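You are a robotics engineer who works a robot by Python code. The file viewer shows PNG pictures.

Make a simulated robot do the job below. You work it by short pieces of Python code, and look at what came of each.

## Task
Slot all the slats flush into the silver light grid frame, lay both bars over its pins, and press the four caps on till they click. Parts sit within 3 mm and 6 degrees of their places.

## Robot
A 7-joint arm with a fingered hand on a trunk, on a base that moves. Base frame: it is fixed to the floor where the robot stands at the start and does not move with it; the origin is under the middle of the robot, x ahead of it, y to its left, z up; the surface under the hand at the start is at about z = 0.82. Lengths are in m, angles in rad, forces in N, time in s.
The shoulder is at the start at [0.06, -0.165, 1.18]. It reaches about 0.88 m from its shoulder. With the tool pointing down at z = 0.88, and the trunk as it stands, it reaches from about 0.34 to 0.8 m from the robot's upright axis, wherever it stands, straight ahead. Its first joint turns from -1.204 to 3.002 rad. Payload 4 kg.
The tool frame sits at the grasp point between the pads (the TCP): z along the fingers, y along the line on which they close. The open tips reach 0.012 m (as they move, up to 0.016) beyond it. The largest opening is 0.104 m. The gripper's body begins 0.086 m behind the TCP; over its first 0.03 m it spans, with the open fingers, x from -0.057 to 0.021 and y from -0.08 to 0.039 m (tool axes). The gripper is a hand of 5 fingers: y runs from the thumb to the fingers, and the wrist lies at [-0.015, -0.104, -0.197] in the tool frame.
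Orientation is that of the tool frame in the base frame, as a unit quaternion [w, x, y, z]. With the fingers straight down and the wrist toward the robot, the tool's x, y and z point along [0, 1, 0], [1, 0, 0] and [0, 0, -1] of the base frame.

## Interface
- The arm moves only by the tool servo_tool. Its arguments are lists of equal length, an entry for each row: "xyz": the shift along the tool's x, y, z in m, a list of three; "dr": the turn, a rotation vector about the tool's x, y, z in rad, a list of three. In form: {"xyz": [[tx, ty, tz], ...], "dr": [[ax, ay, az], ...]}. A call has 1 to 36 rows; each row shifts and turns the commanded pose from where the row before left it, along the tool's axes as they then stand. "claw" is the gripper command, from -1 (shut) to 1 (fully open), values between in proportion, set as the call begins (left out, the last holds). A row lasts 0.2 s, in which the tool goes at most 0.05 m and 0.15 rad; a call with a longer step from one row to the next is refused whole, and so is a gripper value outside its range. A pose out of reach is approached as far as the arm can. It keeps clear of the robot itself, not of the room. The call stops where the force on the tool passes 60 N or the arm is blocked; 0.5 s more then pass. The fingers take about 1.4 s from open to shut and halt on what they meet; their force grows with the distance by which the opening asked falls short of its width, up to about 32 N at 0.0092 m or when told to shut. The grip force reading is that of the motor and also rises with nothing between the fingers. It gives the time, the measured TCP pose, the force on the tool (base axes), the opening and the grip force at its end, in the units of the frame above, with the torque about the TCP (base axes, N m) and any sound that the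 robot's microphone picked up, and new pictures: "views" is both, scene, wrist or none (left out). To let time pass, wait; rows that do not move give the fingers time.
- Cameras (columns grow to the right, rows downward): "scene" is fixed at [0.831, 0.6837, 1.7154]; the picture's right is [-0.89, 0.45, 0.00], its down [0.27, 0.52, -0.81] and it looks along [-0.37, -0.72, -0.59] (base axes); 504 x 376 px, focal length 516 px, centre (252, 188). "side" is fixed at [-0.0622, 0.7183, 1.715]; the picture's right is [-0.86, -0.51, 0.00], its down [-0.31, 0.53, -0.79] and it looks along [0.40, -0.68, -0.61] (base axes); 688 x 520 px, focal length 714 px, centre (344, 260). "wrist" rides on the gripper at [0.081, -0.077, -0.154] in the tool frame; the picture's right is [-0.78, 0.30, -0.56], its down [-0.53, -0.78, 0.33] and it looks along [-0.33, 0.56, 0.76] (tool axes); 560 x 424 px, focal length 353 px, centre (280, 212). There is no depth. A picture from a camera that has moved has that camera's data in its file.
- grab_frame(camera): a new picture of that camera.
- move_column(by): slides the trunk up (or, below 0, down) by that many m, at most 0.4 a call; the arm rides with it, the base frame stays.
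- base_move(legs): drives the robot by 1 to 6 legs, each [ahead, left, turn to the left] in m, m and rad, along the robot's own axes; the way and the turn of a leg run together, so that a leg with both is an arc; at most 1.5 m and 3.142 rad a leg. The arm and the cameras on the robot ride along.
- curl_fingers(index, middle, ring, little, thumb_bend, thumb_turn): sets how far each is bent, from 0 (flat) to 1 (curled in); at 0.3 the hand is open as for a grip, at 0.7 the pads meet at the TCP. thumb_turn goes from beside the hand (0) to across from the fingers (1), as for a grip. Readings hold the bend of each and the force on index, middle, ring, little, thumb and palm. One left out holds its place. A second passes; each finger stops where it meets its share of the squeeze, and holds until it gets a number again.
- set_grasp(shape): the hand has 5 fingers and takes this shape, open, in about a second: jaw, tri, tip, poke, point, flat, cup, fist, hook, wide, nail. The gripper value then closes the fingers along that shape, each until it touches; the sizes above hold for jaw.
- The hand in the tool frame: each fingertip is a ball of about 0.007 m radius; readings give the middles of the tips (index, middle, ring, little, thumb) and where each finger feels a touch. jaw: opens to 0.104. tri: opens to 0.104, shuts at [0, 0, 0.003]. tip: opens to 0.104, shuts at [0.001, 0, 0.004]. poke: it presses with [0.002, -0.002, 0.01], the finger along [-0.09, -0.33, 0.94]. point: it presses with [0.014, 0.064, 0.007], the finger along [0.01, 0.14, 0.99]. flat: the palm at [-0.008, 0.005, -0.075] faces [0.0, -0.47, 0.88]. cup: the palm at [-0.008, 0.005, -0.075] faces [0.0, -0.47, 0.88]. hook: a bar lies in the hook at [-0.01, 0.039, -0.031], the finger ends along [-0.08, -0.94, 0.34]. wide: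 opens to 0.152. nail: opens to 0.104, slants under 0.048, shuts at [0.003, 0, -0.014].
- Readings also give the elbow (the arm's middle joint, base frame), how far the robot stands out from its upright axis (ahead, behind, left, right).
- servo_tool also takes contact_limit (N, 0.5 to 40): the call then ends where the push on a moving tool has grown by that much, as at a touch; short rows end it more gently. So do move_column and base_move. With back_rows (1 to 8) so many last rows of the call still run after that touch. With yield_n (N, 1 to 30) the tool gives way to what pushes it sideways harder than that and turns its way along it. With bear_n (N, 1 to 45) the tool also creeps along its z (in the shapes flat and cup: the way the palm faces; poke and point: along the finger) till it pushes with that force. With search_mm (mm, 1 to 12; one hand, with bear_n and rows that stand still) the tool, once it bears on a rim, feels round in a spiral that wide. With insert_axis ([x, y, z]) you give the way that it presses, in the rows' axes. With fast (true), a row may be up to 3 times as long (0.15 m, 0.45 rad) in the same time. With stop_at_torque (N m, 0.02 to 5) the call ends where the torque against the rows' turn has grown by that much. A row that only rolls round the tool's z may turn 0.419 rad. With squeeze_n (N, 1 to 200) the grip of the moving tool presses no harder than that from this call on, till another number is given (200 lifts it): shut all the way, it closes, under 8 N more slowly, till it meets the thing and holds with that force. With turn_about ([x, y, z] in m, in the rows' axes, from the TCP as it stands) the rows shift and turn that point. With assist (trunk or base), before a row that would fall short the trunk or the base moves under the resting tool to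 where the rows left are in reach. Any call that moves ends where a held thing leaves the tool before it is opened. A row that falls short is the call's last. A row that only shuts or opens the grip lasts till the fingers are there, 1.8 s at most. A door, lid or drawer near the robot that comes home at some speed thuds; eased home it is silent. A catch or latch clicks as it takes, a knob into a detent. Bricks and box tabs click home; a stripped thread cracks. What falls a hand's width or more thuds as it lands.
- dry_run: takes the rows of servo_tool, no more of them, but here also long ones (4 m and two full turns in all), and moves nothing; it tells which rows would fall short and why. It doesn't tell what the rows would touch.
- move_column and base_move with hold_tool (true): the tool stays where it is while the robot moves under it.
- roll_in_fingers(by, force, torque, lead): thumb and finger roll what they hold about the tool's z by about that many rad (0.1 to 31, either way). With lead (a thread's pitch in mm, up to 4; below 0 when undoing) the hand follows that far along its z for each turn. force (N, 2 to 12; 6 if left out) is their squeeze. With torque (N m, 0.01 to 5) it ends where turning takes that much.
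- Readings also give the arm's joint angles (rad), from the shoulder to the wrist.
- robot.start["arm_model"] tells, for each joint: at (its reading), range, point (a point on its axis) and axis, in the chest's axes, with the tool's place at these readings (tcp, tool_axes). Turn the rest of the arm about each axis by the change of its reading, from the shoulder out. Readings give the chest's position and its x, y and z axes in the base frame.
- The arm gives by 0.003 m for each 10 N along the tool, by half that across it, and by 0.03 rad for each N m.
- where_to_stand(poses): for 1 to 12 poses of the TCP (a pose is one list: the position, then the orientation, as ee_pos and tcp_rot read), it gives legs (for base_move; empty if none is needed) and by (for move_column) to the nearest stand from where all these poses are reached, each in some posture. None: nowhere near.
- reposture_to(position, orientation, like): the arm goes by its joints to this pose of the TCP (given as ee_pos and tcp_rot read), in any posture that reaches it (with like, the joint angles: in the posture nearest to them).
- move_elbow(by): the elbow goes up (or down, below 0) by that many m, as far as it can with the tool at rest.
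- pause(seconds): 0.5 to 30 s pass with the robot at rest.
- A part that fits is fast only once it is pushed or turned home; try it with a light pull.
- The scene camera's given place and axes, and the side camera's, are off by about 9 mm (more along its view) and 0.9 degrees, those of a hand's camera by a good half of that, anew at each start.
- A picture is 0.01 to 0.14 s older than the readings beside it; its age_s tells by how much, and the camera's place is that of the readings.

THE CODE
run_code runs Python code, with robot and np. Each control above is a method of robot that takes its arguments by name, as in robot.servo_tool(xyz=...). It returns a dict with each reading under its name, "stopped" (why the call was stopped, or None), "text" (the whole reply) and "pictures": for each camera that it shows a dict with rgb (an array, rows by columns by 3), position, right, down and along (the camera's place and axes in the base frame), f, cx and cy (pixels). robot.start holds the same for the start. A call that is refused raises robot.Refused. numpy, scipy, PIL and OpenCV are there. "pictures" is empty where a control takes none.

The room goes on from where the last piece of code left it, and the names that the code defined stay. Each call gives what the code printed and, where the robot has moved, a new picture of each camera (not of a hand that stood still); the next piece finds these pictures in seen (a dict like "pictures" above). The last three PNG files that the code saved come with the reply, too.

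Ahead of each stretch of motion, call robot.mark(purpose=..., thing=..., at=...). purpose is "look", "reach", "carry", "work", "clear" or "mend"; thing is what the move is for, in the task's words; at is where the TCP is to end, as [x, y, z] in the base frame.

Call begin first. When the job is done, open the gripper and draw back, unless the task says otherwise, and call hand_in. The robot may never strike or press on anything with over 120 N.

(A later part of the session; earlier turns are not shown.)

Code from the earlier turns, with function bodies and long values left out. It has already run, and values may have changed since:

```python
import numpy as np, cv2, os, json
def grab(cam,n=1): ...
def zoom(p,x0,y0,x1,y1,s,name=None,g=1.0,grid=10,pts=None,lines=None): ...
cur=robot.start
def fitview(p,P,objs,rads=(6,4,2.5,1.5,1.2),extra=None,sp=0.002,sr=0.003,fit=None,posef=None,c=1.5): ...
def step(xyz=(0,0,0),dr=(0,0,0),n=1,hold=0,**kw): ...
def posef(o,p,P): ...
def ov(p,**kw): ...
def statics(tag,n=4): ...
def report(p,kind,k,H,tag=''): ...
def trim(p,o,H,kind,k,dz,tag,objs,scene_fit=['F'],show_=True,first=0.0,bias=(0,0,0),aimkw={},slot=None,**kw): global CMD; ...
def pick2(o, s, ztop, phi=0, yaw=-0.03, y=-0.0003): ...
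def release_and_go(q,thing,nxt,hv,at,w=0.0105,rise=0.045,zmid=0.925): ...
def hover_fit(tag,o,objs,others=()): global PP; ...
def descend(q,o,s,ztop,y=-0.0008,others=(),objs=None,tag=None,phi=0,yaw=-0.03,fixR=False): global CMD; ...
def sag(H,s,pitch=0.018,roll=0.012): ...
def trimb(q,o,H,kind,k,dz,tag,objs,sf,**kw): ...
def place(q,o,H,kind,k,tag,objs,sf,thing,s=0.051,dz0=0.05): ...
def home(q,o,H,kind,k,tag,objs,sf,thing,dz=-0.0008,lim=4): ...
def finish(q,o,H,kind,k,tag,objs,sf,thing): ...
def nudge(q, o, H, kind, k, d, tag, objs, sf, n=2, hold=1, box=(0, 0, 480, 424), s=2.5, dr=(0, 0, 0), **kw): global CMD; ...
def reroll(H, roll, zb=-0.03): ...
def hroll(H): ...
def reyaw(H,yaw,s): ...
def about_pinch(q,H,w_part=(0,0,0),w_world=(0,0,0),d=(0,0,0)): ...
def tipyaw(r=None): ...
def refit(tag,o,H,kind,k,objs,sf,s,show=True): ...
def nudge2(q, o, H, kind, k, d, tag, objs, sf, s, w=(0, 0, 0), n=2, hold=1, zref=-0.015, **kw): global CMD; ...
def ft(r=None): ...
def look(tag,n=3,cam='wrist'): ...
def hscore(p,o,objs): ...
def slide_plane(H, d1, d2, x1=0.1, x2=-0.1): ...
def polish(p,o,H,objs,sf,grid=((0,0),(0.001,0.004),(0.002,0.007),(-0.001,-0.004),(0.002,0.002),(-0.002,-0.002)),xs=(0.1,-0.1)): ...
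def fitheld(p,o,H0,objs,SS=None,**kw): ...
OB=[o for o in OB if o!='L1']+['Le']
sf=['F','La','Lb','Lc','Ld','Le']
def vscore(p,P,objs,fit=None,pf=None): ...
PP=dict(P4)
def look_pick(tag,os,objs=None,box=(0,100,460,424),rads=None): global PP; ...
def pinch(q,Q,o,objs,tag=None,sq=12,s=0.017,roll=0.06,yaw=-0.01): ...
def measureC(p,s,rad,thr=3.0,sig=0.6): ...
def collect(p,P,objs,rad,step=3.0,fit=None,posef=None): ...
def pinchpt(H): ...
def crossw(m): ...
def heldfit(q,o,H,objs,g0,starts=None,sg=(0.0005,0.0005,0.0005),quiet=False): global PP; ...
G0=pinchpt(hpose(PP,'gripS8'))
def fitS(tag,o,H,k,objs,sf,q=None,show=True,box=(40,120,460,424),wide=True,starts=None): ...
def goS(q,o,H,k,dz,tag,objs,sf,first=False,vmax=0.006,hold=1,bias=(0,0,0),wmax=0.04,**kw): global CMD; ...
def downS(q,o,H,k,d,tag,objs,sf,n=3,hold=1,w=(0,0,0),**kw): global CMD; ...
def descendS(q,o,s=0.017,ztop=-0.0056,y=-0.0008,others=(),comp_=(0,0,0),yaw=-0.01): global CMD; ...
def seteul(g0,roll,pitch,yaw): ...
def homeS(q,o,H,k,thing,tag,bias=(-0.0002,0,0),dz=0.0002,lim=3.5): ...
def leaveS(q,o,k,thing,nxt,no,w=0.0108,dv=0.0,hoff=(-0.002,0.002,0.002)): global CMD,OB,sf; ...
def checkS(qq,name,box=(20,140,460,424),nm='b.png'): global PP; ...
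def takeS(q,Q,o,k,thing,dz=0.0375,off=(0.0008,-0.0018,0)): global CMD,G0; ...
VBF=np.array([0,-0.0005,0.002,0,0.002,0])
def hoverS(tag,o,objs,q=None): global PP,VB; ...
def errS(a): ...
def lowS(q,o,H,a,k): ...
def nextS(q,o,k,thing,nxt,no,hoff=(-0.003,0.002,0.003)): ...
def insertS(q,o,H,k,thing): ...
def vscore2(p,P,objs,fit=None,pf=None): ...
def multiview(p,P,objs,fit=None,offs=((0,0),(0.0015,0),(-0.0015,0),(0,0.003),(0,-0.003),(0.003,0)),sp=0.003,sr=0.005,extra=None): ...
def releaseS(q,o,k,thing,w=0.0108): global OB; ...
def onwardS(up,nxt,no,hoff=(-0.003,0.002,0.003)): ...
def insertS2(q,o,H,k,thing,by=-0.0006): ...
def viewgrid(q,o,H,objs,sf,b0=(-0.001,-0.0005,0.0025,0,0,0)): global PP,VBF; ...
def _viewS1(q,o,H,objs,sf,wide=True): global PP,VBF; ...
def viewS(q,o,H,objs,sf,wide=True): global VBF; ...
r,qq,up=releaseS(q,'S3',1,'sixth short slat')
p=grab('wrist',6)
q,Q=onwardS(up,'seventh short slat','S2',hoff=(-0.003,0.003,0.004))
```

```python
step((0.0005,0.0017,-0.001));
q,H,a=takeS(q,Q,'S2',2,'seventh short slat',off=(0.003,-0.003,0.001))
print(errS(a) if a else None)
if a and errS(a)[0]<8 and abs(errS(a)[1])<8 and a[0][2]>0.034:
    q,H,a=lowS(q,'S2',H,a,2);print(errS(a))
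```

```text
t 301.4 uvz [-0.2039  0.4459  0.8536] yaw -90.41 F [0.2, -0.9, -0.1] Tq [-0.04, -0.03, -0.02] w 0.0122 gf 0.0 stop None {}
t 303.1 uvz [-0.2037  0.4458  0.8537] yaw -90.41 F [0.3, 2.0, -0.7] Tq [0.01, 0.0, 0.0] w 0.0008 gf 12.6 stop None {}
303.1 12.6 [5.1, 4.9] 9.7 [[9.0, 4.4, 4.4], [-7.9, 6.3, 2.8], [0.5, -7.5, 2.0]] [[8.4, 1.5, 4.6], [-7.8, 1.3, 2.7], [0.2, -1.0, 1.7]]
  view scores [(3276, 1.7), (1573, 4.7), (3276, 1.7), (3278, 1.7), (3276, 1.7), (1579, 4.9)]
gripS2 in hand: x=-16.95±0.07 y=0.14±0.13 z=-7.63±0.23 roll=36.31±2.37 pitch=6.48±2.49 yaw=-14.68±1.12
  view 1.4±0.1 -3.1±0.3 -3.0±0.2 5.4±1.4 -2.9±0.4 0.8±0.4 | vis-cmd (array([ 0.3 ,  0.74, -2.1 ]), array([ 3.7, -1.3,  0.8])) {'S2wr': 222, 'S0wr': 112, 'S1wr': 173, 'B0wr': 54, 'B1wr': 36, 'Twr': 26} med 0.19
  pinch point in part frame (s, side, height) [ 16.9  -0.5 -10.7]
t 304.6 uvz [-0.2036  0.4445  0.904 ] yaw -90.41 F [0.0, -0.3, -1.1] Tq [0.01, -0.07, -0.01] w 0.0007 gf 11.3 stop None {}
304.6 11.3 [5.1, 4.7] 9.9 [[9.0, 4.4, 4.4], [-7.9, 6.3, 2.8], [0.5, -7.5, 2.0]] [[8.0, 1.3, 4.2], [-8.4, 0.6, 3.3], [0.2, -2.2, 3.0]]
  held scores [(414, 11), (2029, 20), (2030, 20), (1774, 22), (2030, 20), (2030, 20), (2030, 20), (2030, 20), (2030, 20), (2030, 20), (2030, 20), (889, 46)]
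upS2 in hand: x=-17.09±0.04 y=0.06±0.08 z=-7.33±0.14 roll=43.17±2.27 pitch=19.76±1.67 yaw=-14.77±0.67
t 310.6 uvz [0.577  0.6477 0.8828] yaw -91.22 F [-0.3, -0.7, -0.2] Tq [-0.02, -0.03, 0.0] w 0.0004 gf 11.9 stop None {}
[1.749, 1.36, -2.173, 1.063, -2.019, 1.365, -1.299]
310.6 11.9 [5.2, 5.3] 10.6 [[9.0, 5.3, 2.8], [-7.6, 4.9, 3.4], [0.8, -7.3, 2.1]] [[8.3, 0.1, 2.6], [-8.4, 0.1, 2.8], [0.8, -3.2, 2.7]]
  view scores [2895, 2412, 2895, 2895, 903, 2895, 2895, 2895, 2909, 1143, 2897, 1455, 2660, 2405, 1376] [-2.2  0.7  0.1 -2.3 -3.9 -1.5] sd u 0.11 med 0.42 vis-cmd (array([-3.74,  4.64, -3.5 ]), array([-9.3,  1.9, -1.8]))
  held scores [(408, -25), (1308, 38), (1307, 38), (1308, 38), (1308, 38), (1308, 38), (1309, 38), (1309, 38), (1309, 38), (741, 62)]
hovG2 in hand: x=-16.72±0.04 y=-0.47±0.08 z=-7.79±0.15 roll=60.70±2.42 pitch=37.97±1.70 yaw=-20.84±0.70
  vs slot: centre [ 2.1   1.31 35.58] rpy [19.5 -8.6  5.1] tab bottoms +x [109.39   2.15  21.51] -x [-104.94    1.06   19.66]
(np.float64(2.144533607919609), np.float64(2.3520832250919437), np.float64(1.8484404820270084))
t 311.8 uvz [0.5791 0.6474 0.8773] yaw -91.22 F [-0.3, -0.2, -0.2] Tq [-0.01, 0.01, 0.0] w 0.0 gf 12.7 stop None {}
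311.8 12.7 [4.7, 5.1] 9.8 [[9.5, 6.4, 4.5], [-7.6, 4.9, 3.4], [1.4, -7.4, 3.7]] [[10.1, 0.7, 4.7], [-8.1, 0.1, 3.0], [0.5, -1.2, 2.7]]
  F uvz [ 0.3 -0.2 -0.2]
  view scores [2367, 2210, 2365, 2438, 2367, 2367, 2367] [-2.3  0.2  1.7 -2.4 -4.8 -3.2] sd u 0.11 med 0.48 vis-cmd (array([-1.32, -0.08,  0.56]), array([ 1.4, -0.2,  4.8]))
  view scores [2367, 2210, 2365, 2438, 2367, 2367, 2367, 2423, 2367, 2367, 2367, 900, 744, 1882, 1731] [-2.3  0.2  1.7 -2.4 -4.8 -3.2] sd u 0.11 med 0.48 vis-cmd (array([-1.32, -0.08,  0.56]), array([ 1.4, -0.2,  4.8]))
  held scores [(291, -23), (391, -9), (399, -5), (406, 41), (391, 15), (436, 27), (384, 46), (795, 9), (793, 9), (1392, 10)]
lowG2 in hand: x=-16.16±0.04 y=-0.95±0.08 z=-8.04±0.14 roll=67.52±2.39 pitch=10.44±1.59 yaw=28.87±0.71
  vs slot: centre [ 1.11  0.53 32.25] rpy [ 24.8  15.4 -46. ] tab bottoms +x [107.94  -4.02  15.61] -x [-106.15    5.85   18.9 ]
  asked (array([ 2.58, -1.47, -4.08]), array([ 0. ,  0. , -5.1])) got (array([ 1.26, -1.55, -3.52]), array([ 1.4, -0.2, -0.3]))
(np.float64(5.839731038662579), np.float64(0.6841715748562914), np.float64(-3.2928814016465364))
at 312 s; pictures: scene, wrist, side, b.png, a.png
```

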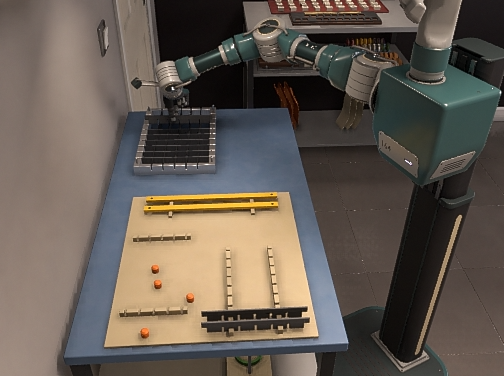

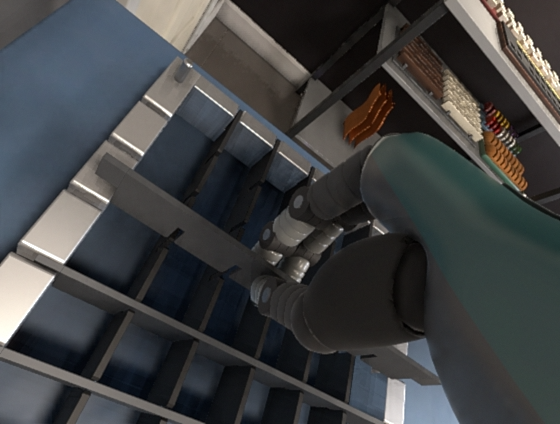

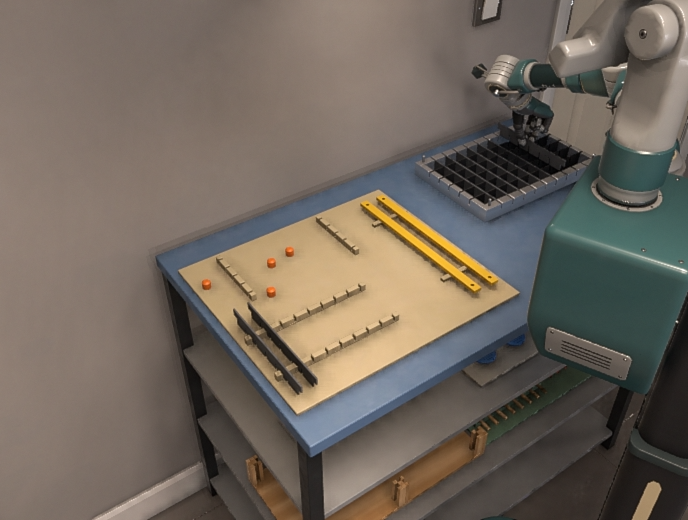

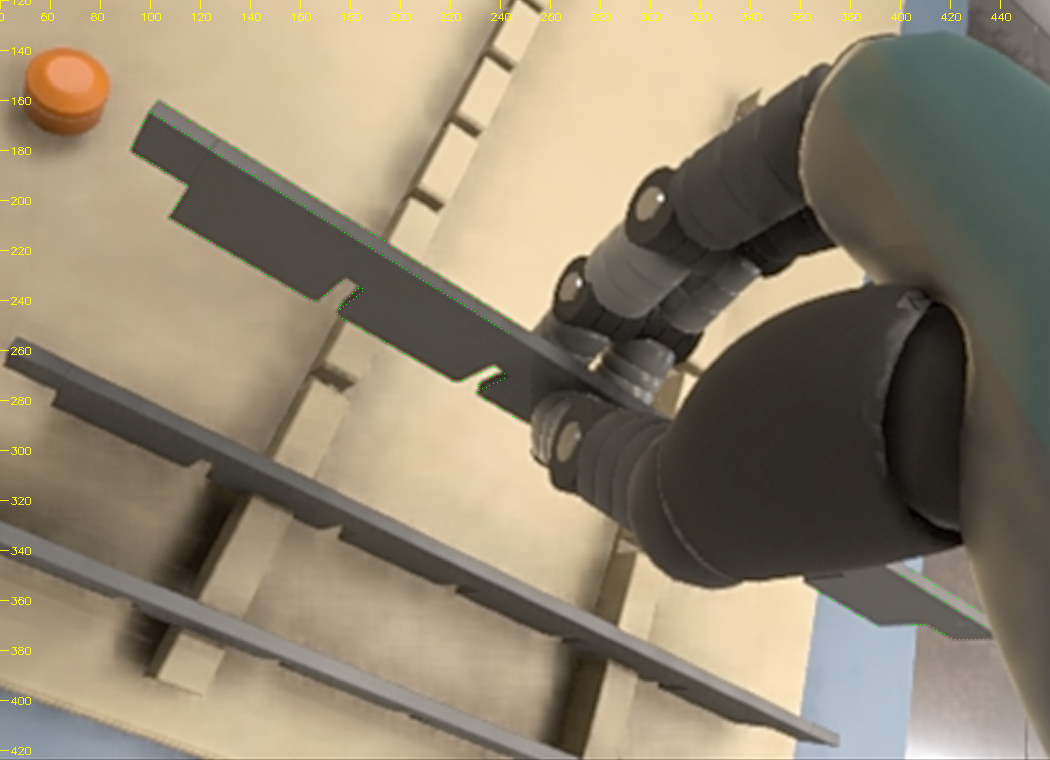

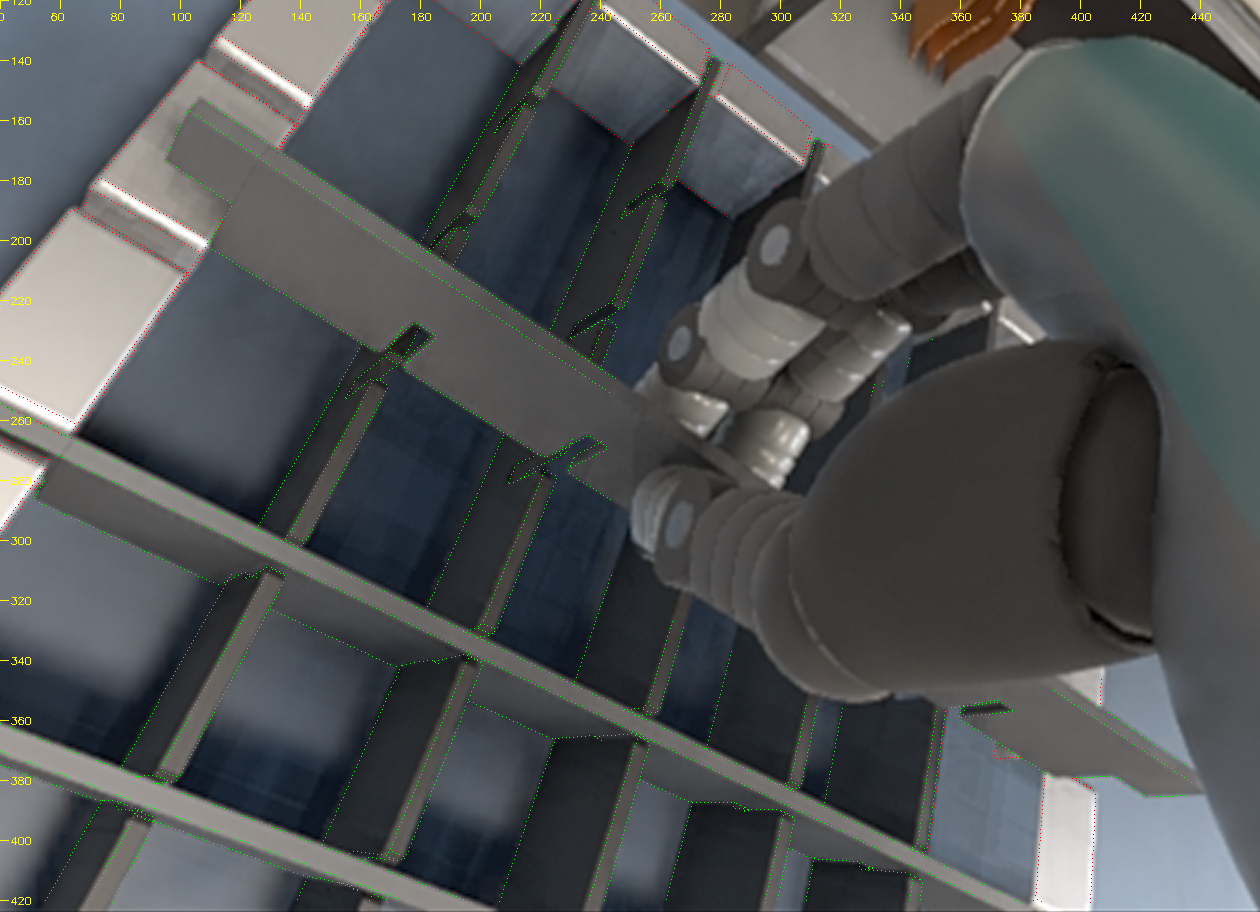

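```python
q,H,a=goS(q,'S2',H,2,0.0312,'lowG2b',OB,sf,first=True,vmax=0.003,bias=(0.0001,-0.0005,0));print(errS(a))
```

```text
t 312.7 uvz [0.5795 0.6461 0.8766] yaw -88.79 F [-0.9, -0.1, -0.9] Tq [-0.03, 0.02, 0.0] w 0.0 gf 12.1 stop None {}
312.7 12.1 [4.6, 5.2] 9.8 [[9.5, 6.4, 4.5], [-7.6, 4.9, 3.4], [1.4, -7.4, 3.7]] [[9.6, 0.9, 3.9], [-7.8, 0.3, 2.2], [0.9, -2.8, 2.9]]
  F uvz [ 0.5 -0.8 -0.9]
  view scores [2841, 2841, 1558, 2820, 2844, 1099, 2841] [-1.7  0.7  2.1 -3.8 -6.2 -1.6] sd u 0.11 med 0.44 vis-cmd (array([ 0.87,  0.35, -0.26]), array([ 3. ,  2.1, -2.2]))
  held scores [(471, -52), (1370, 11), (988, -12), (1370, 11), (1372, 11), (1372, 11), (1372, 11), (1372, 11), (1372, 11), (551, 57)]
lowG2b in hand: x=-16.18±0.05 y=-1.05±0.08 z=-8.13±0.14 roll=64.48±2.33 pitch=10.91±1.63 yaw=29.58±0.74
  vs slot: centre [ 0.41 -1.25 30.97] rpy [-1.  -3.4 -2.9] tab bottoms +x [107.63  -1.57  16.34] -x [-106.71   -0.95   15.6 ]
  asked (array([ 0.5 , -0.83, -0.78]), array([ 14.5, -25.3,  46.2])) got (array([ 1.37, -0.48, -1.04]), array([ 17.5, -23.3,  44. ]))
(np.float64(1.5727931786916773), np.float64(0.513958992011969), np.float64(0.737385455405467))
at 313 s; pictures: scene, wrist, side, a.png
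```

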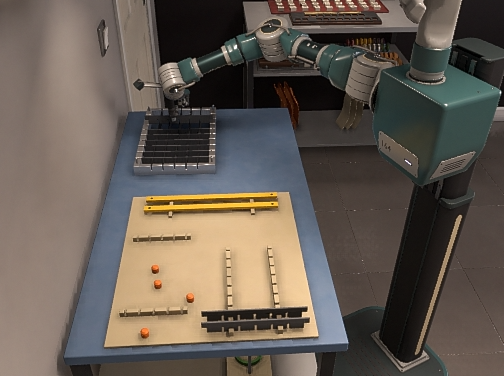

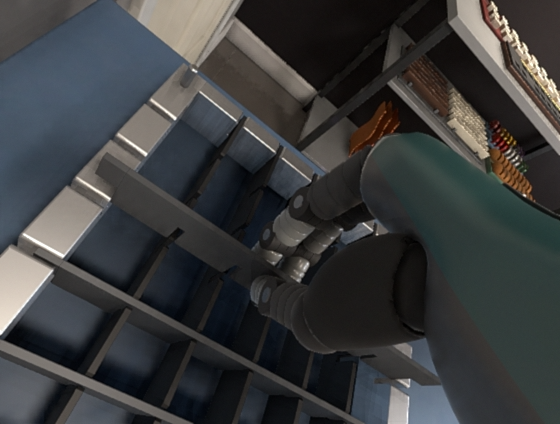

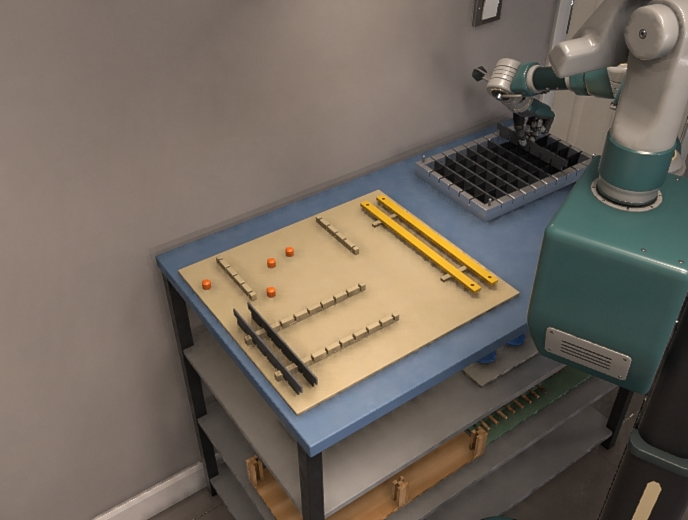

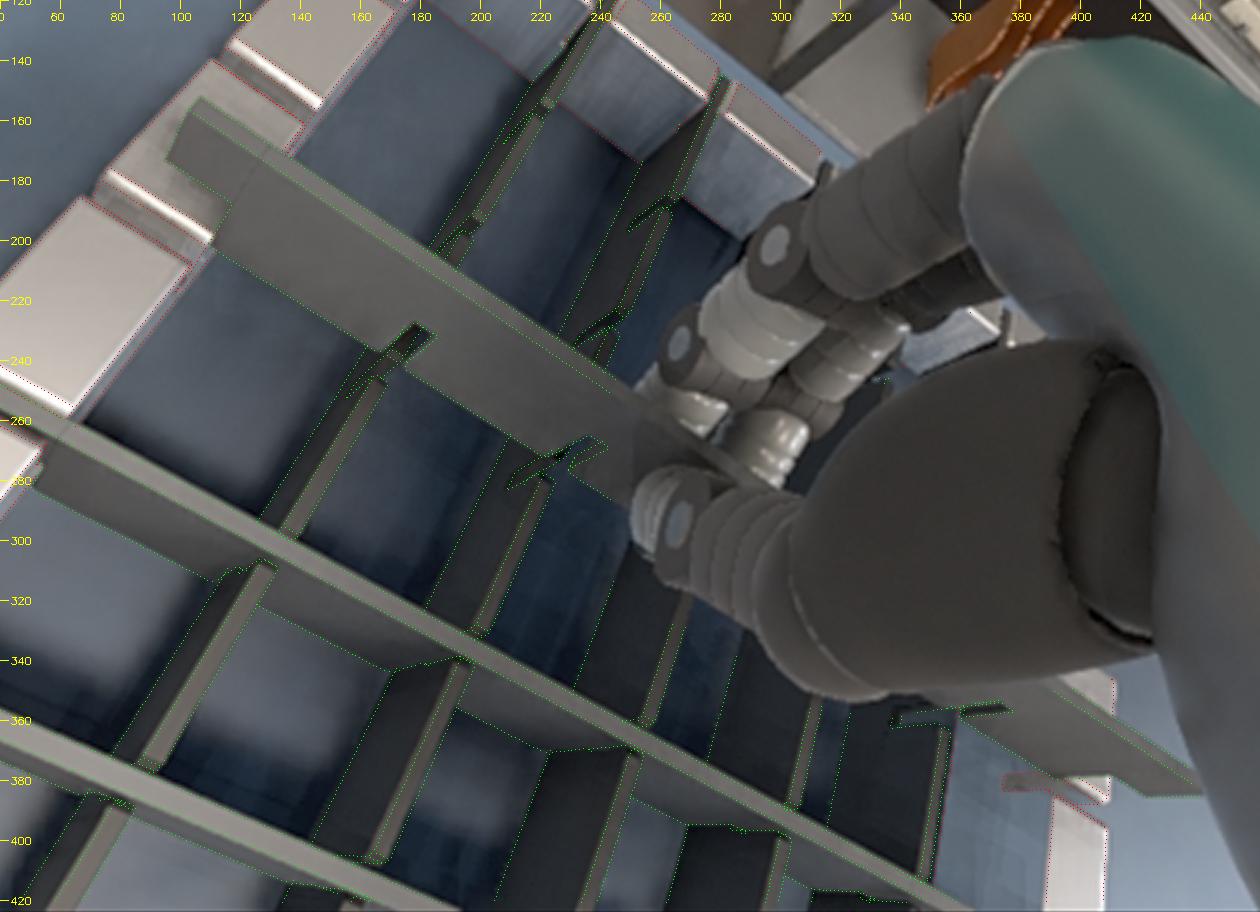

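```python
NOM={}
def playfree(objs):
    ex={}
    for x in objs:
        if x in('La','Lb','Lc','Ld','Le'): ks=(('v',0.0004),('a',0.002),('u',0.0004))
        elif x.startswith('Sf'): ks=(('u',0.0004),('a',0.003),('r',0.015))
        else: continue
        for k,s in ks:
            n=f'{x}.{k}';NOM.setdefault(n,PP[n]);ex[n]=(NOM[n],s)
    return ex
def refine(q,objs,sf,pf=posef,show=True):
    global PP,VBF
    seated=[x for x in objs if x.startswith('Sf')];ex=playfree(objs);tag=q['tag']
    P2,sd,ms,r_=fitview(q,PP,objs,rads=(2.2,1.8,1.5,1.2,1.2),extra=ex,sp=0.003,sr=0.005,fit=sf+seated,posef=pf)
    v=np.array([P2[f'{tag}.{j}'] for j in range(6)])
    print('  refined',round(vscore(q,PP,objs,sf+seated,pf)),'->',round(vscore(q,P2,objs,sf+seated,pf)),np.round(v*1000,1),'med %.2f'%np.median(np.abs(r_)))
    if show: print('  ',{k:round((P2[k]-NOM[k])*1000,2) for k in ex if sd[k]<0.6*ex[k][1] and k[-1] in 'uv'})
    PP=P2
refine(q,OB,sf);a=report(q,'S',2,H);ov(q,objs=OB,box=(40,120,460,424),s=3,name='a.png')
```

```text
refined 2844 -> 3345 [-1.3  0.5  2.  -3.  -5.7 -0.9] med 0.34
   {'La.v': -0.74, 'La.u': 0.86, 'Lb.v': 0.37, 'Lb.u': 0.17, 'Lc.v': 0.18, 'Lc.u': 0.02, 'Ld.v': 0.58, 'Ld.u': -0.01, 'Le.v': -0.01, 'Le.u': 0.28, 'Sf4.u': 0.29, 'Sf5.u': 0.33}
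  vs slot: centre [ 0.4  -1.58 30.82] rpy [-0.4 -4.3 -2.2] tab bottoms +x [107.63  -1.82  16.28] -x [-106.71   -1.35   15.37]
at 313 s; pictures: a.png
```

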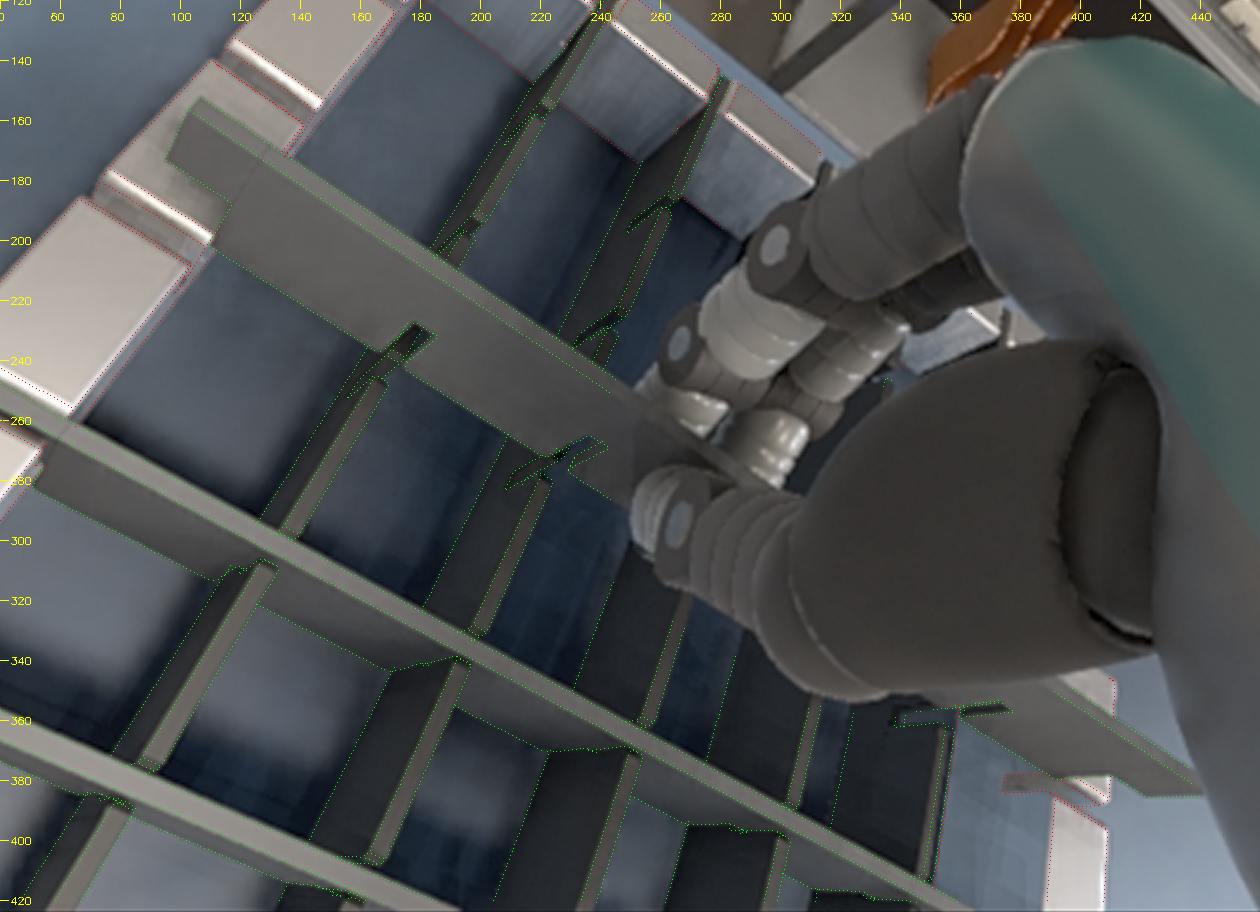

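```python
q,H,a,ok=insertS2(q,'S2',H,2,'seventh short slat',by=-0.0002);print(ok)
```

```text
t 314.8 uvz [0.5777 0.6465 0.8661] yaw -88.79 F [-1.3, -0.2, -0.4] Tq [-0.01, 0.0, 0.0] w 0.0003 gf 12.4 stop None {}
314.8 12.4 [5.3, 4.7] 10.0 [[9.9, 4.8, 4.3], [-7.6, 4.9, 3.4], [1.1, -7.6, 1.0]] [[9.7, 0.4, 4.1], [-7.6, -0.2, 2.6], [0.4, -3.3, 2.7]]
  F uvz [ 0.7 -1.1 -0.4]
  view scores [3152, 3149, 1498, 2083, 3158, 3159, 3158] [-1.   0.  -0.2 -1.9 -3.8 -2.1] sd u 0.09 med 0.39 vis-cmd (array([-0.06,  0.26,  0.88]), array([-0.6,  0.6,  0.2]))
  held scores [(912, 8), (892, -5), (1142, 19), (701, 21), (782, 34), (492, 29), (782, 35), (420, 28), (760, 38), (349, 39)]
mouthG2 in hand: x=-16.29±0.04 y=-0.67±0.08 z=-7.92±0.15 roll=69.63±2.38 pitch=18.63±1.68 yaw=-3.63±0.71
  vs slot: centre [ 0.1  -0.53 18.91] rpy [ 5.6 -9.2 31.7] tab bottoms +x [107.35   2.95   4.9 ] -x [-106.87   -3.84    2.92]
  asked (array([ -1.36,  -0.44, -12.63]), array([ 0., -0., -0.])) got (array([ -1.43,  -0.18, -11.74]), array([-0.6,  0.6,  0.2]))
(np.float64(3.8323978391170526), np.float64(0.3725979369266873), np.float64(1.9735767290238182))
False
at 315 s; pictures: scene, wrist, side, a.png
```

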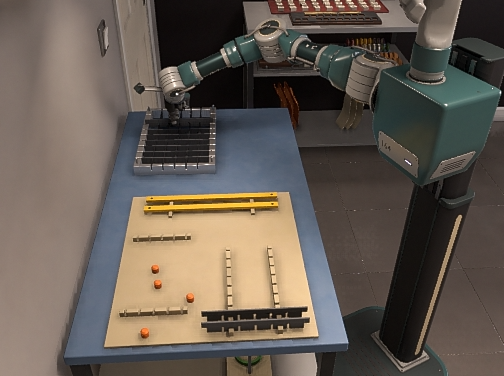

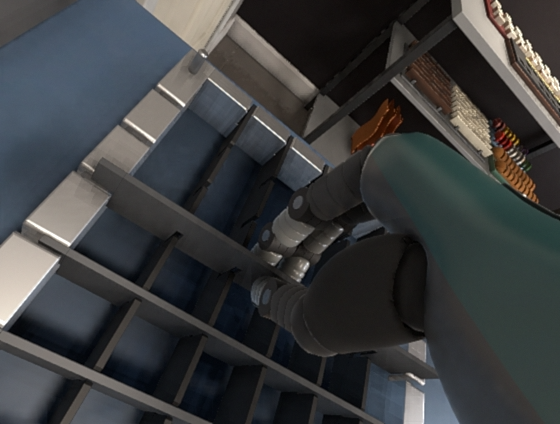

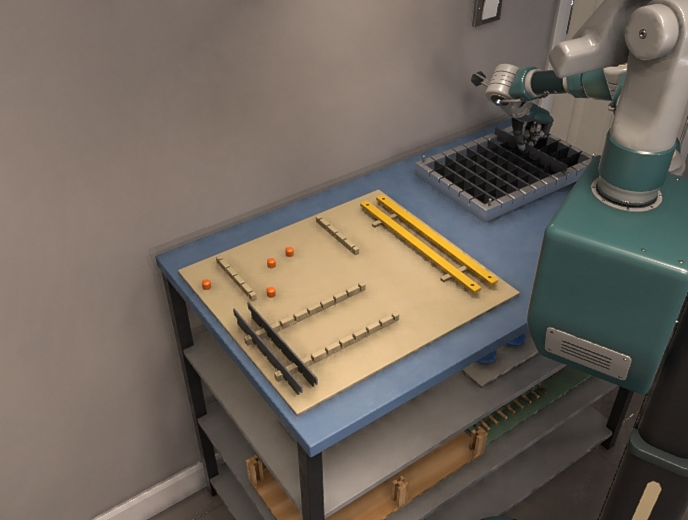

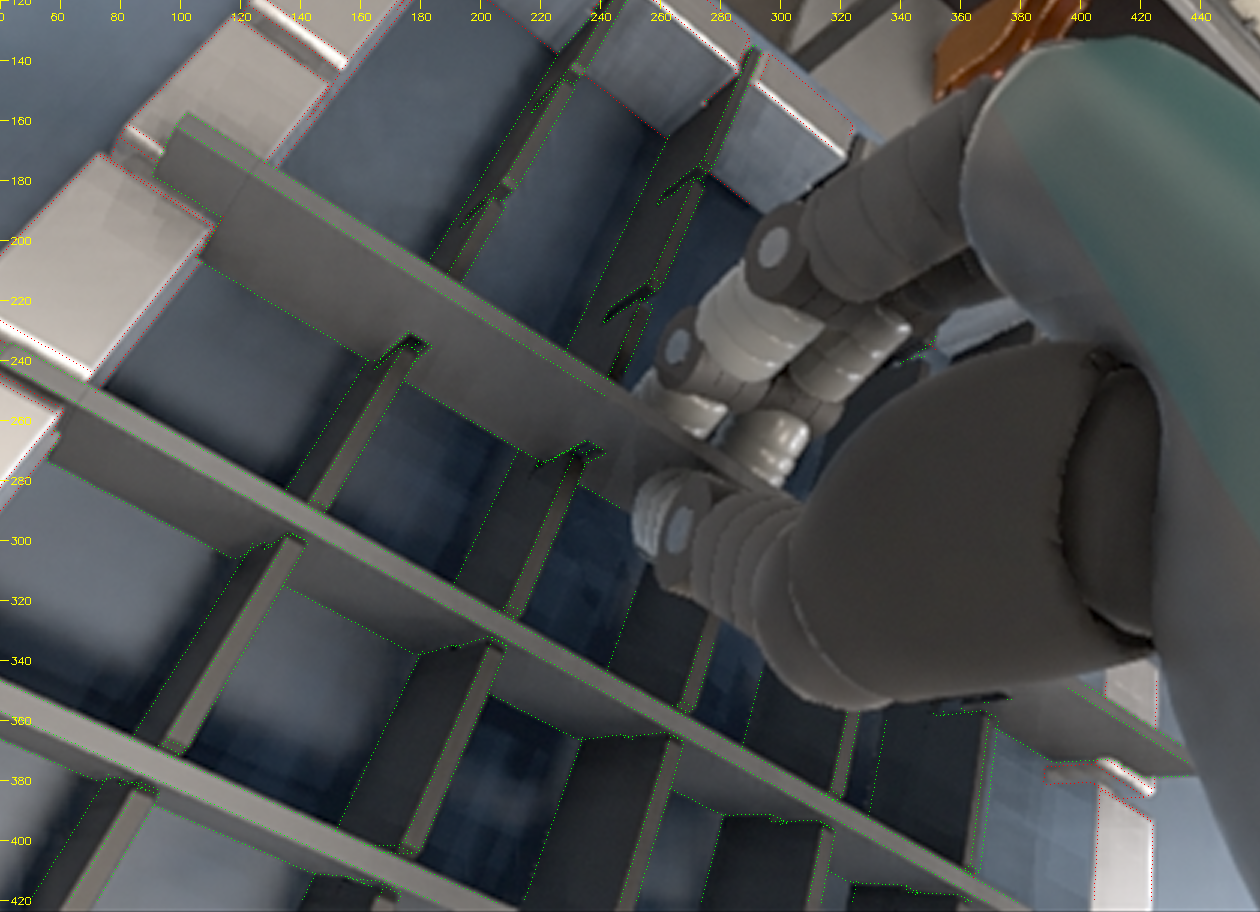

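```python
q,H,a=goS(q,'S2',H,2,0.0172,'mouthG2b',OB,sf,first=True,vmax=0.003,bias=(0.0,-0.0002,0));e=errS(a);print(e)
if not cur['stopped'] and e[0]<1.6 and abs(e[1])<1.0 and abs(e[2])<4:
    q,H,a=homeS(q,'S2',H,2,'seventh short slat','homeG2',bias=(0.0001,-0.0001,0),dz=0.0008,lim=5);print(errS(a))
```

```text
t 316.0 uvz [0.5774 0.6448 0.8642] yaw -90.76 F [0.0, 0.0, 0.0] Tq [-0.02, -0.01, 0.01] w 0.0003 gf 12.2 stop None {}
316.0 12.2 [5.2, 5.0] 10.0 [[9.9, 4.8, 4.3], [-7.6, 4.9, 3.4], [1.1, -7.6, 1.0]] [[10.5, -0.3, 4.3], [-8.0, 0.1, 3.0], [1.1, -2.9, 3.2]]
  F uvz [0. 0. 0.]
  view scores [3299, 3299, 1796, 726, 3299, 3306, 3299] [-0.7  0.   0.3 -1.7 -3.6 -1.6] sd u 0.09 med 0.40 vis-cmd (array([-0.28, -0.4 ,  0.31]), array([ 0.6,  1.1, -3.8]))
  held scores [(1045, 12), (1234, 18), (1234, 18), (1234, 18), (922, 46), (1234, 18), (923, 46), (722, 39), (670, 69), (472, 65)]
mouthG2b in hand: x=-16.31±0.04 y=-0.67±0.09 z=-7.93±0.16 roll=70.71±2.41 pitch=17.97±1.69 yaw=-3.58±0.73
  vs slot: centre [-0.56  0.04 17.51] rpy [ 7.9 -9.2 -3.9] tab bottoms +x [106.74  -0.26   3.5 ] -x [-107.59    0.57    1.53]
  asked (array([ 0.27, -0.27, -1.71]), array([  0.1,   0. , -31.7])) got (array([-0.01, -0.67, -1.4 ]), array([  0.6,   1.2, -35.5]))
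(np.float64(0.5692386102930656), np.float64(-0.28395197665652383), np.float64(1.9590647703478064))
t 318.0 uvz [0.5798 0.6463 0.8532] yaw -90.76 F [0.2, -0.1, 1.7] Tq [0.0, 0.02, -0.01] w 0.0005 gf 11.5 stop stopped in row 7: the force on the tool changed by as much as was asked; the commanded pose now lies on the row's line, as far along as the tool got {}
318.0 11.5 [5.4, 5.7] 10.9 [[9.9, 4.8, 4.3], [-7.6, 4.9, 3.4], [1.1, -7.6, 1.0]] [[9.9, 0.3, 2.9], [-7.9, -0.5, 3.0], [1.2, -2.6, 3.3]]
  F uvz [0.  0.2 1.7]
  view scores [2590, 2582, 1787, 2581, 2593, 2590, 2590] [-1.7  0.6  0.2 -3.5 -4.6 -0.4] sd u 0.08 med 0.55 vis-cmd (array([0.18, 0.1 , 4.9 ]), array([-2.5, -0.4,  0.2]))
  view scores [2590, 2582, 1787, 2581, 2593, 2590, 2590, 2592, 2594, 2588, 2593, 1473, 773, 1946, 1860] [-1.7  0.6  0.2 -3.5 -4.6 -0.4] sd u 0.08 med 0.55 vis-cmd (array([0.18, 0.1 , 4.9 ]), array([-2.5, -0.4,  0.2]))
  held scores [(666, -71), (433, -39), (434, -39), (349, -1), (321, -1), (359, 0), (303, 14), (196, 46), (373, 20), (113, 112)]
homeG2 in hand: x=-15.30±0.08 y=-0.61±0.11 z=-9.38±0.22 roll=70.04±2.72 pitch=-71.36±2.42 yaw=-5.61±1.05
  vs slot: centre [ 1.12 -0.38  7.18] rpy [ 6.6 82.6 -7.3] tab bottoms +x [106.69  -1.05 -16.61] -x [-106.92    0.51    1.08]
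  asked (array([  0.29,   0.54, -16.71]), array([ 0.,  0., -0.])) got (array([  0.47,   0.64, -11.81]), array([-2.5, -0.4,  0.2]))
(np.float64(1.0473181938487592), np.float64(-1.3526456246369651), np.float64(-17.659370480237918))
at 318 s; pictures: scene, wrist, side, a.png
```

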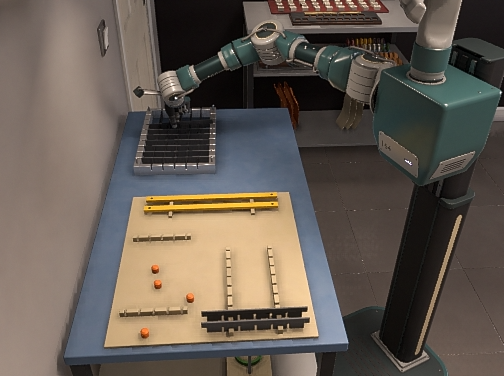

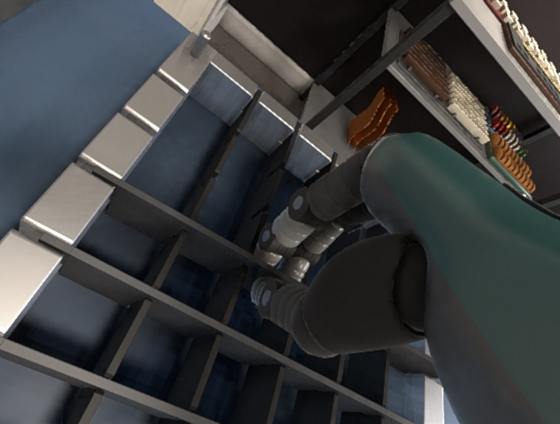

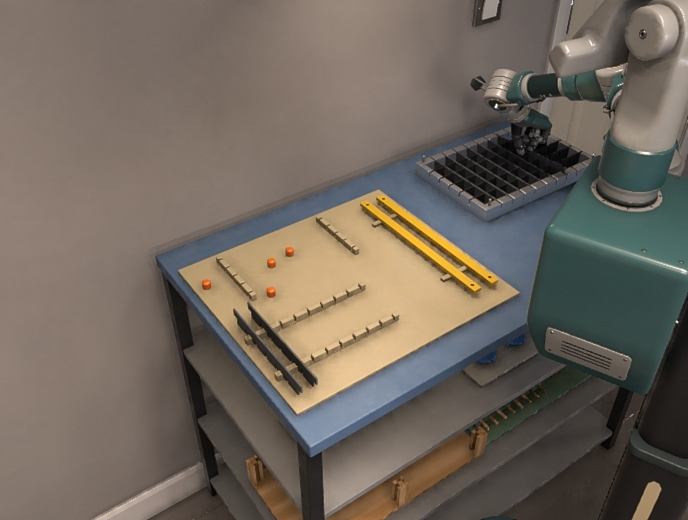

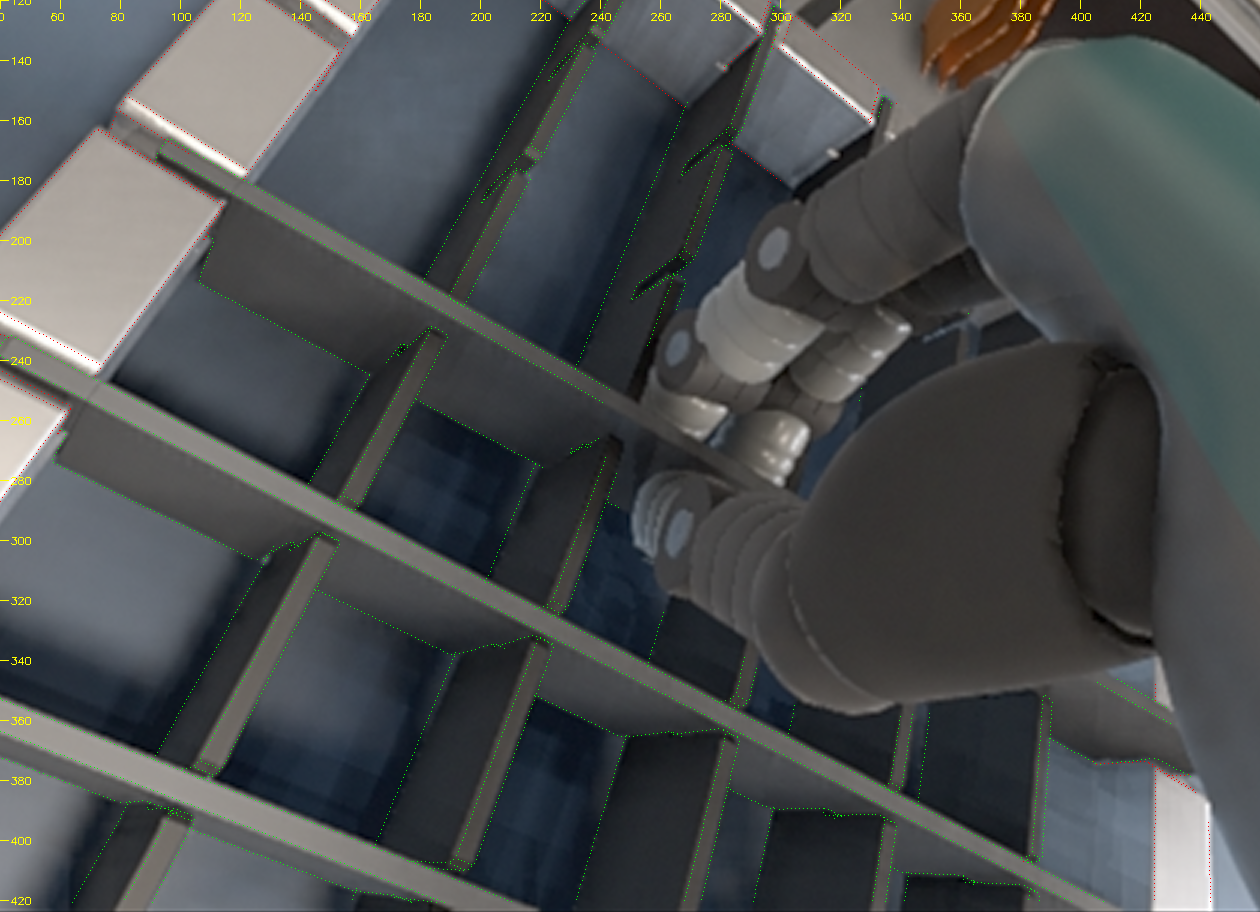

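```python
refine(q,OB,sf);H=heldfit(q,'S2',H,OB,G0,starts=[(0,0),(0.01,0),(-0.01,0),(0,0.008),(0,-0.008)]);a=report(q,'S',2,H)
zoom(q,360,320,470,424,10,'a.png',g=0.7);ov(q,objs=OB,box=(360,320,470,424),s=10,name='b.png')
s=statics('x1',6);zoom(s['side'],510,120,610,200,11,'c.png',g=0.7)
```

```text
refined 2605 -> 2712 [-2.   0.3  0.2 -1.4 -5.6 -0.4] med 0.49
   {'La.v': 0.25, 'La.u': 0.27, 'Lb.v': 0.41, 'Lb.u': 0.18, 'Lc.v': 0.03, 'Lc.u': -0.33, 'Ld.v': -0.3, 'Ld.u': 0.07, 'Le.v': -0.04, 'Le.u': 0.14, 'Sf4.u': 0.07, 'Sf5.u': 0.1}
  held scores [(672, -72), (672, -71), (672, -72), (672, -72), (672, -72)]
homeG2 in hand: x=-15.29±0.08 y=-0.61±0.11 z=-9.39±0.21 roll=70.04±2.70 pitch=-71.54±2.34 yaw=-5.54±1.00
  vs slot: centre [ 1.09 -0.19  7.06] rpy [ 5.6 80.7 -7.4] tab bottoms +x [106.7   -0.89 -16.53] -x [-106.94    0.7     0.75]
at 318 s; pictures: a.png, b.png, c.png
```

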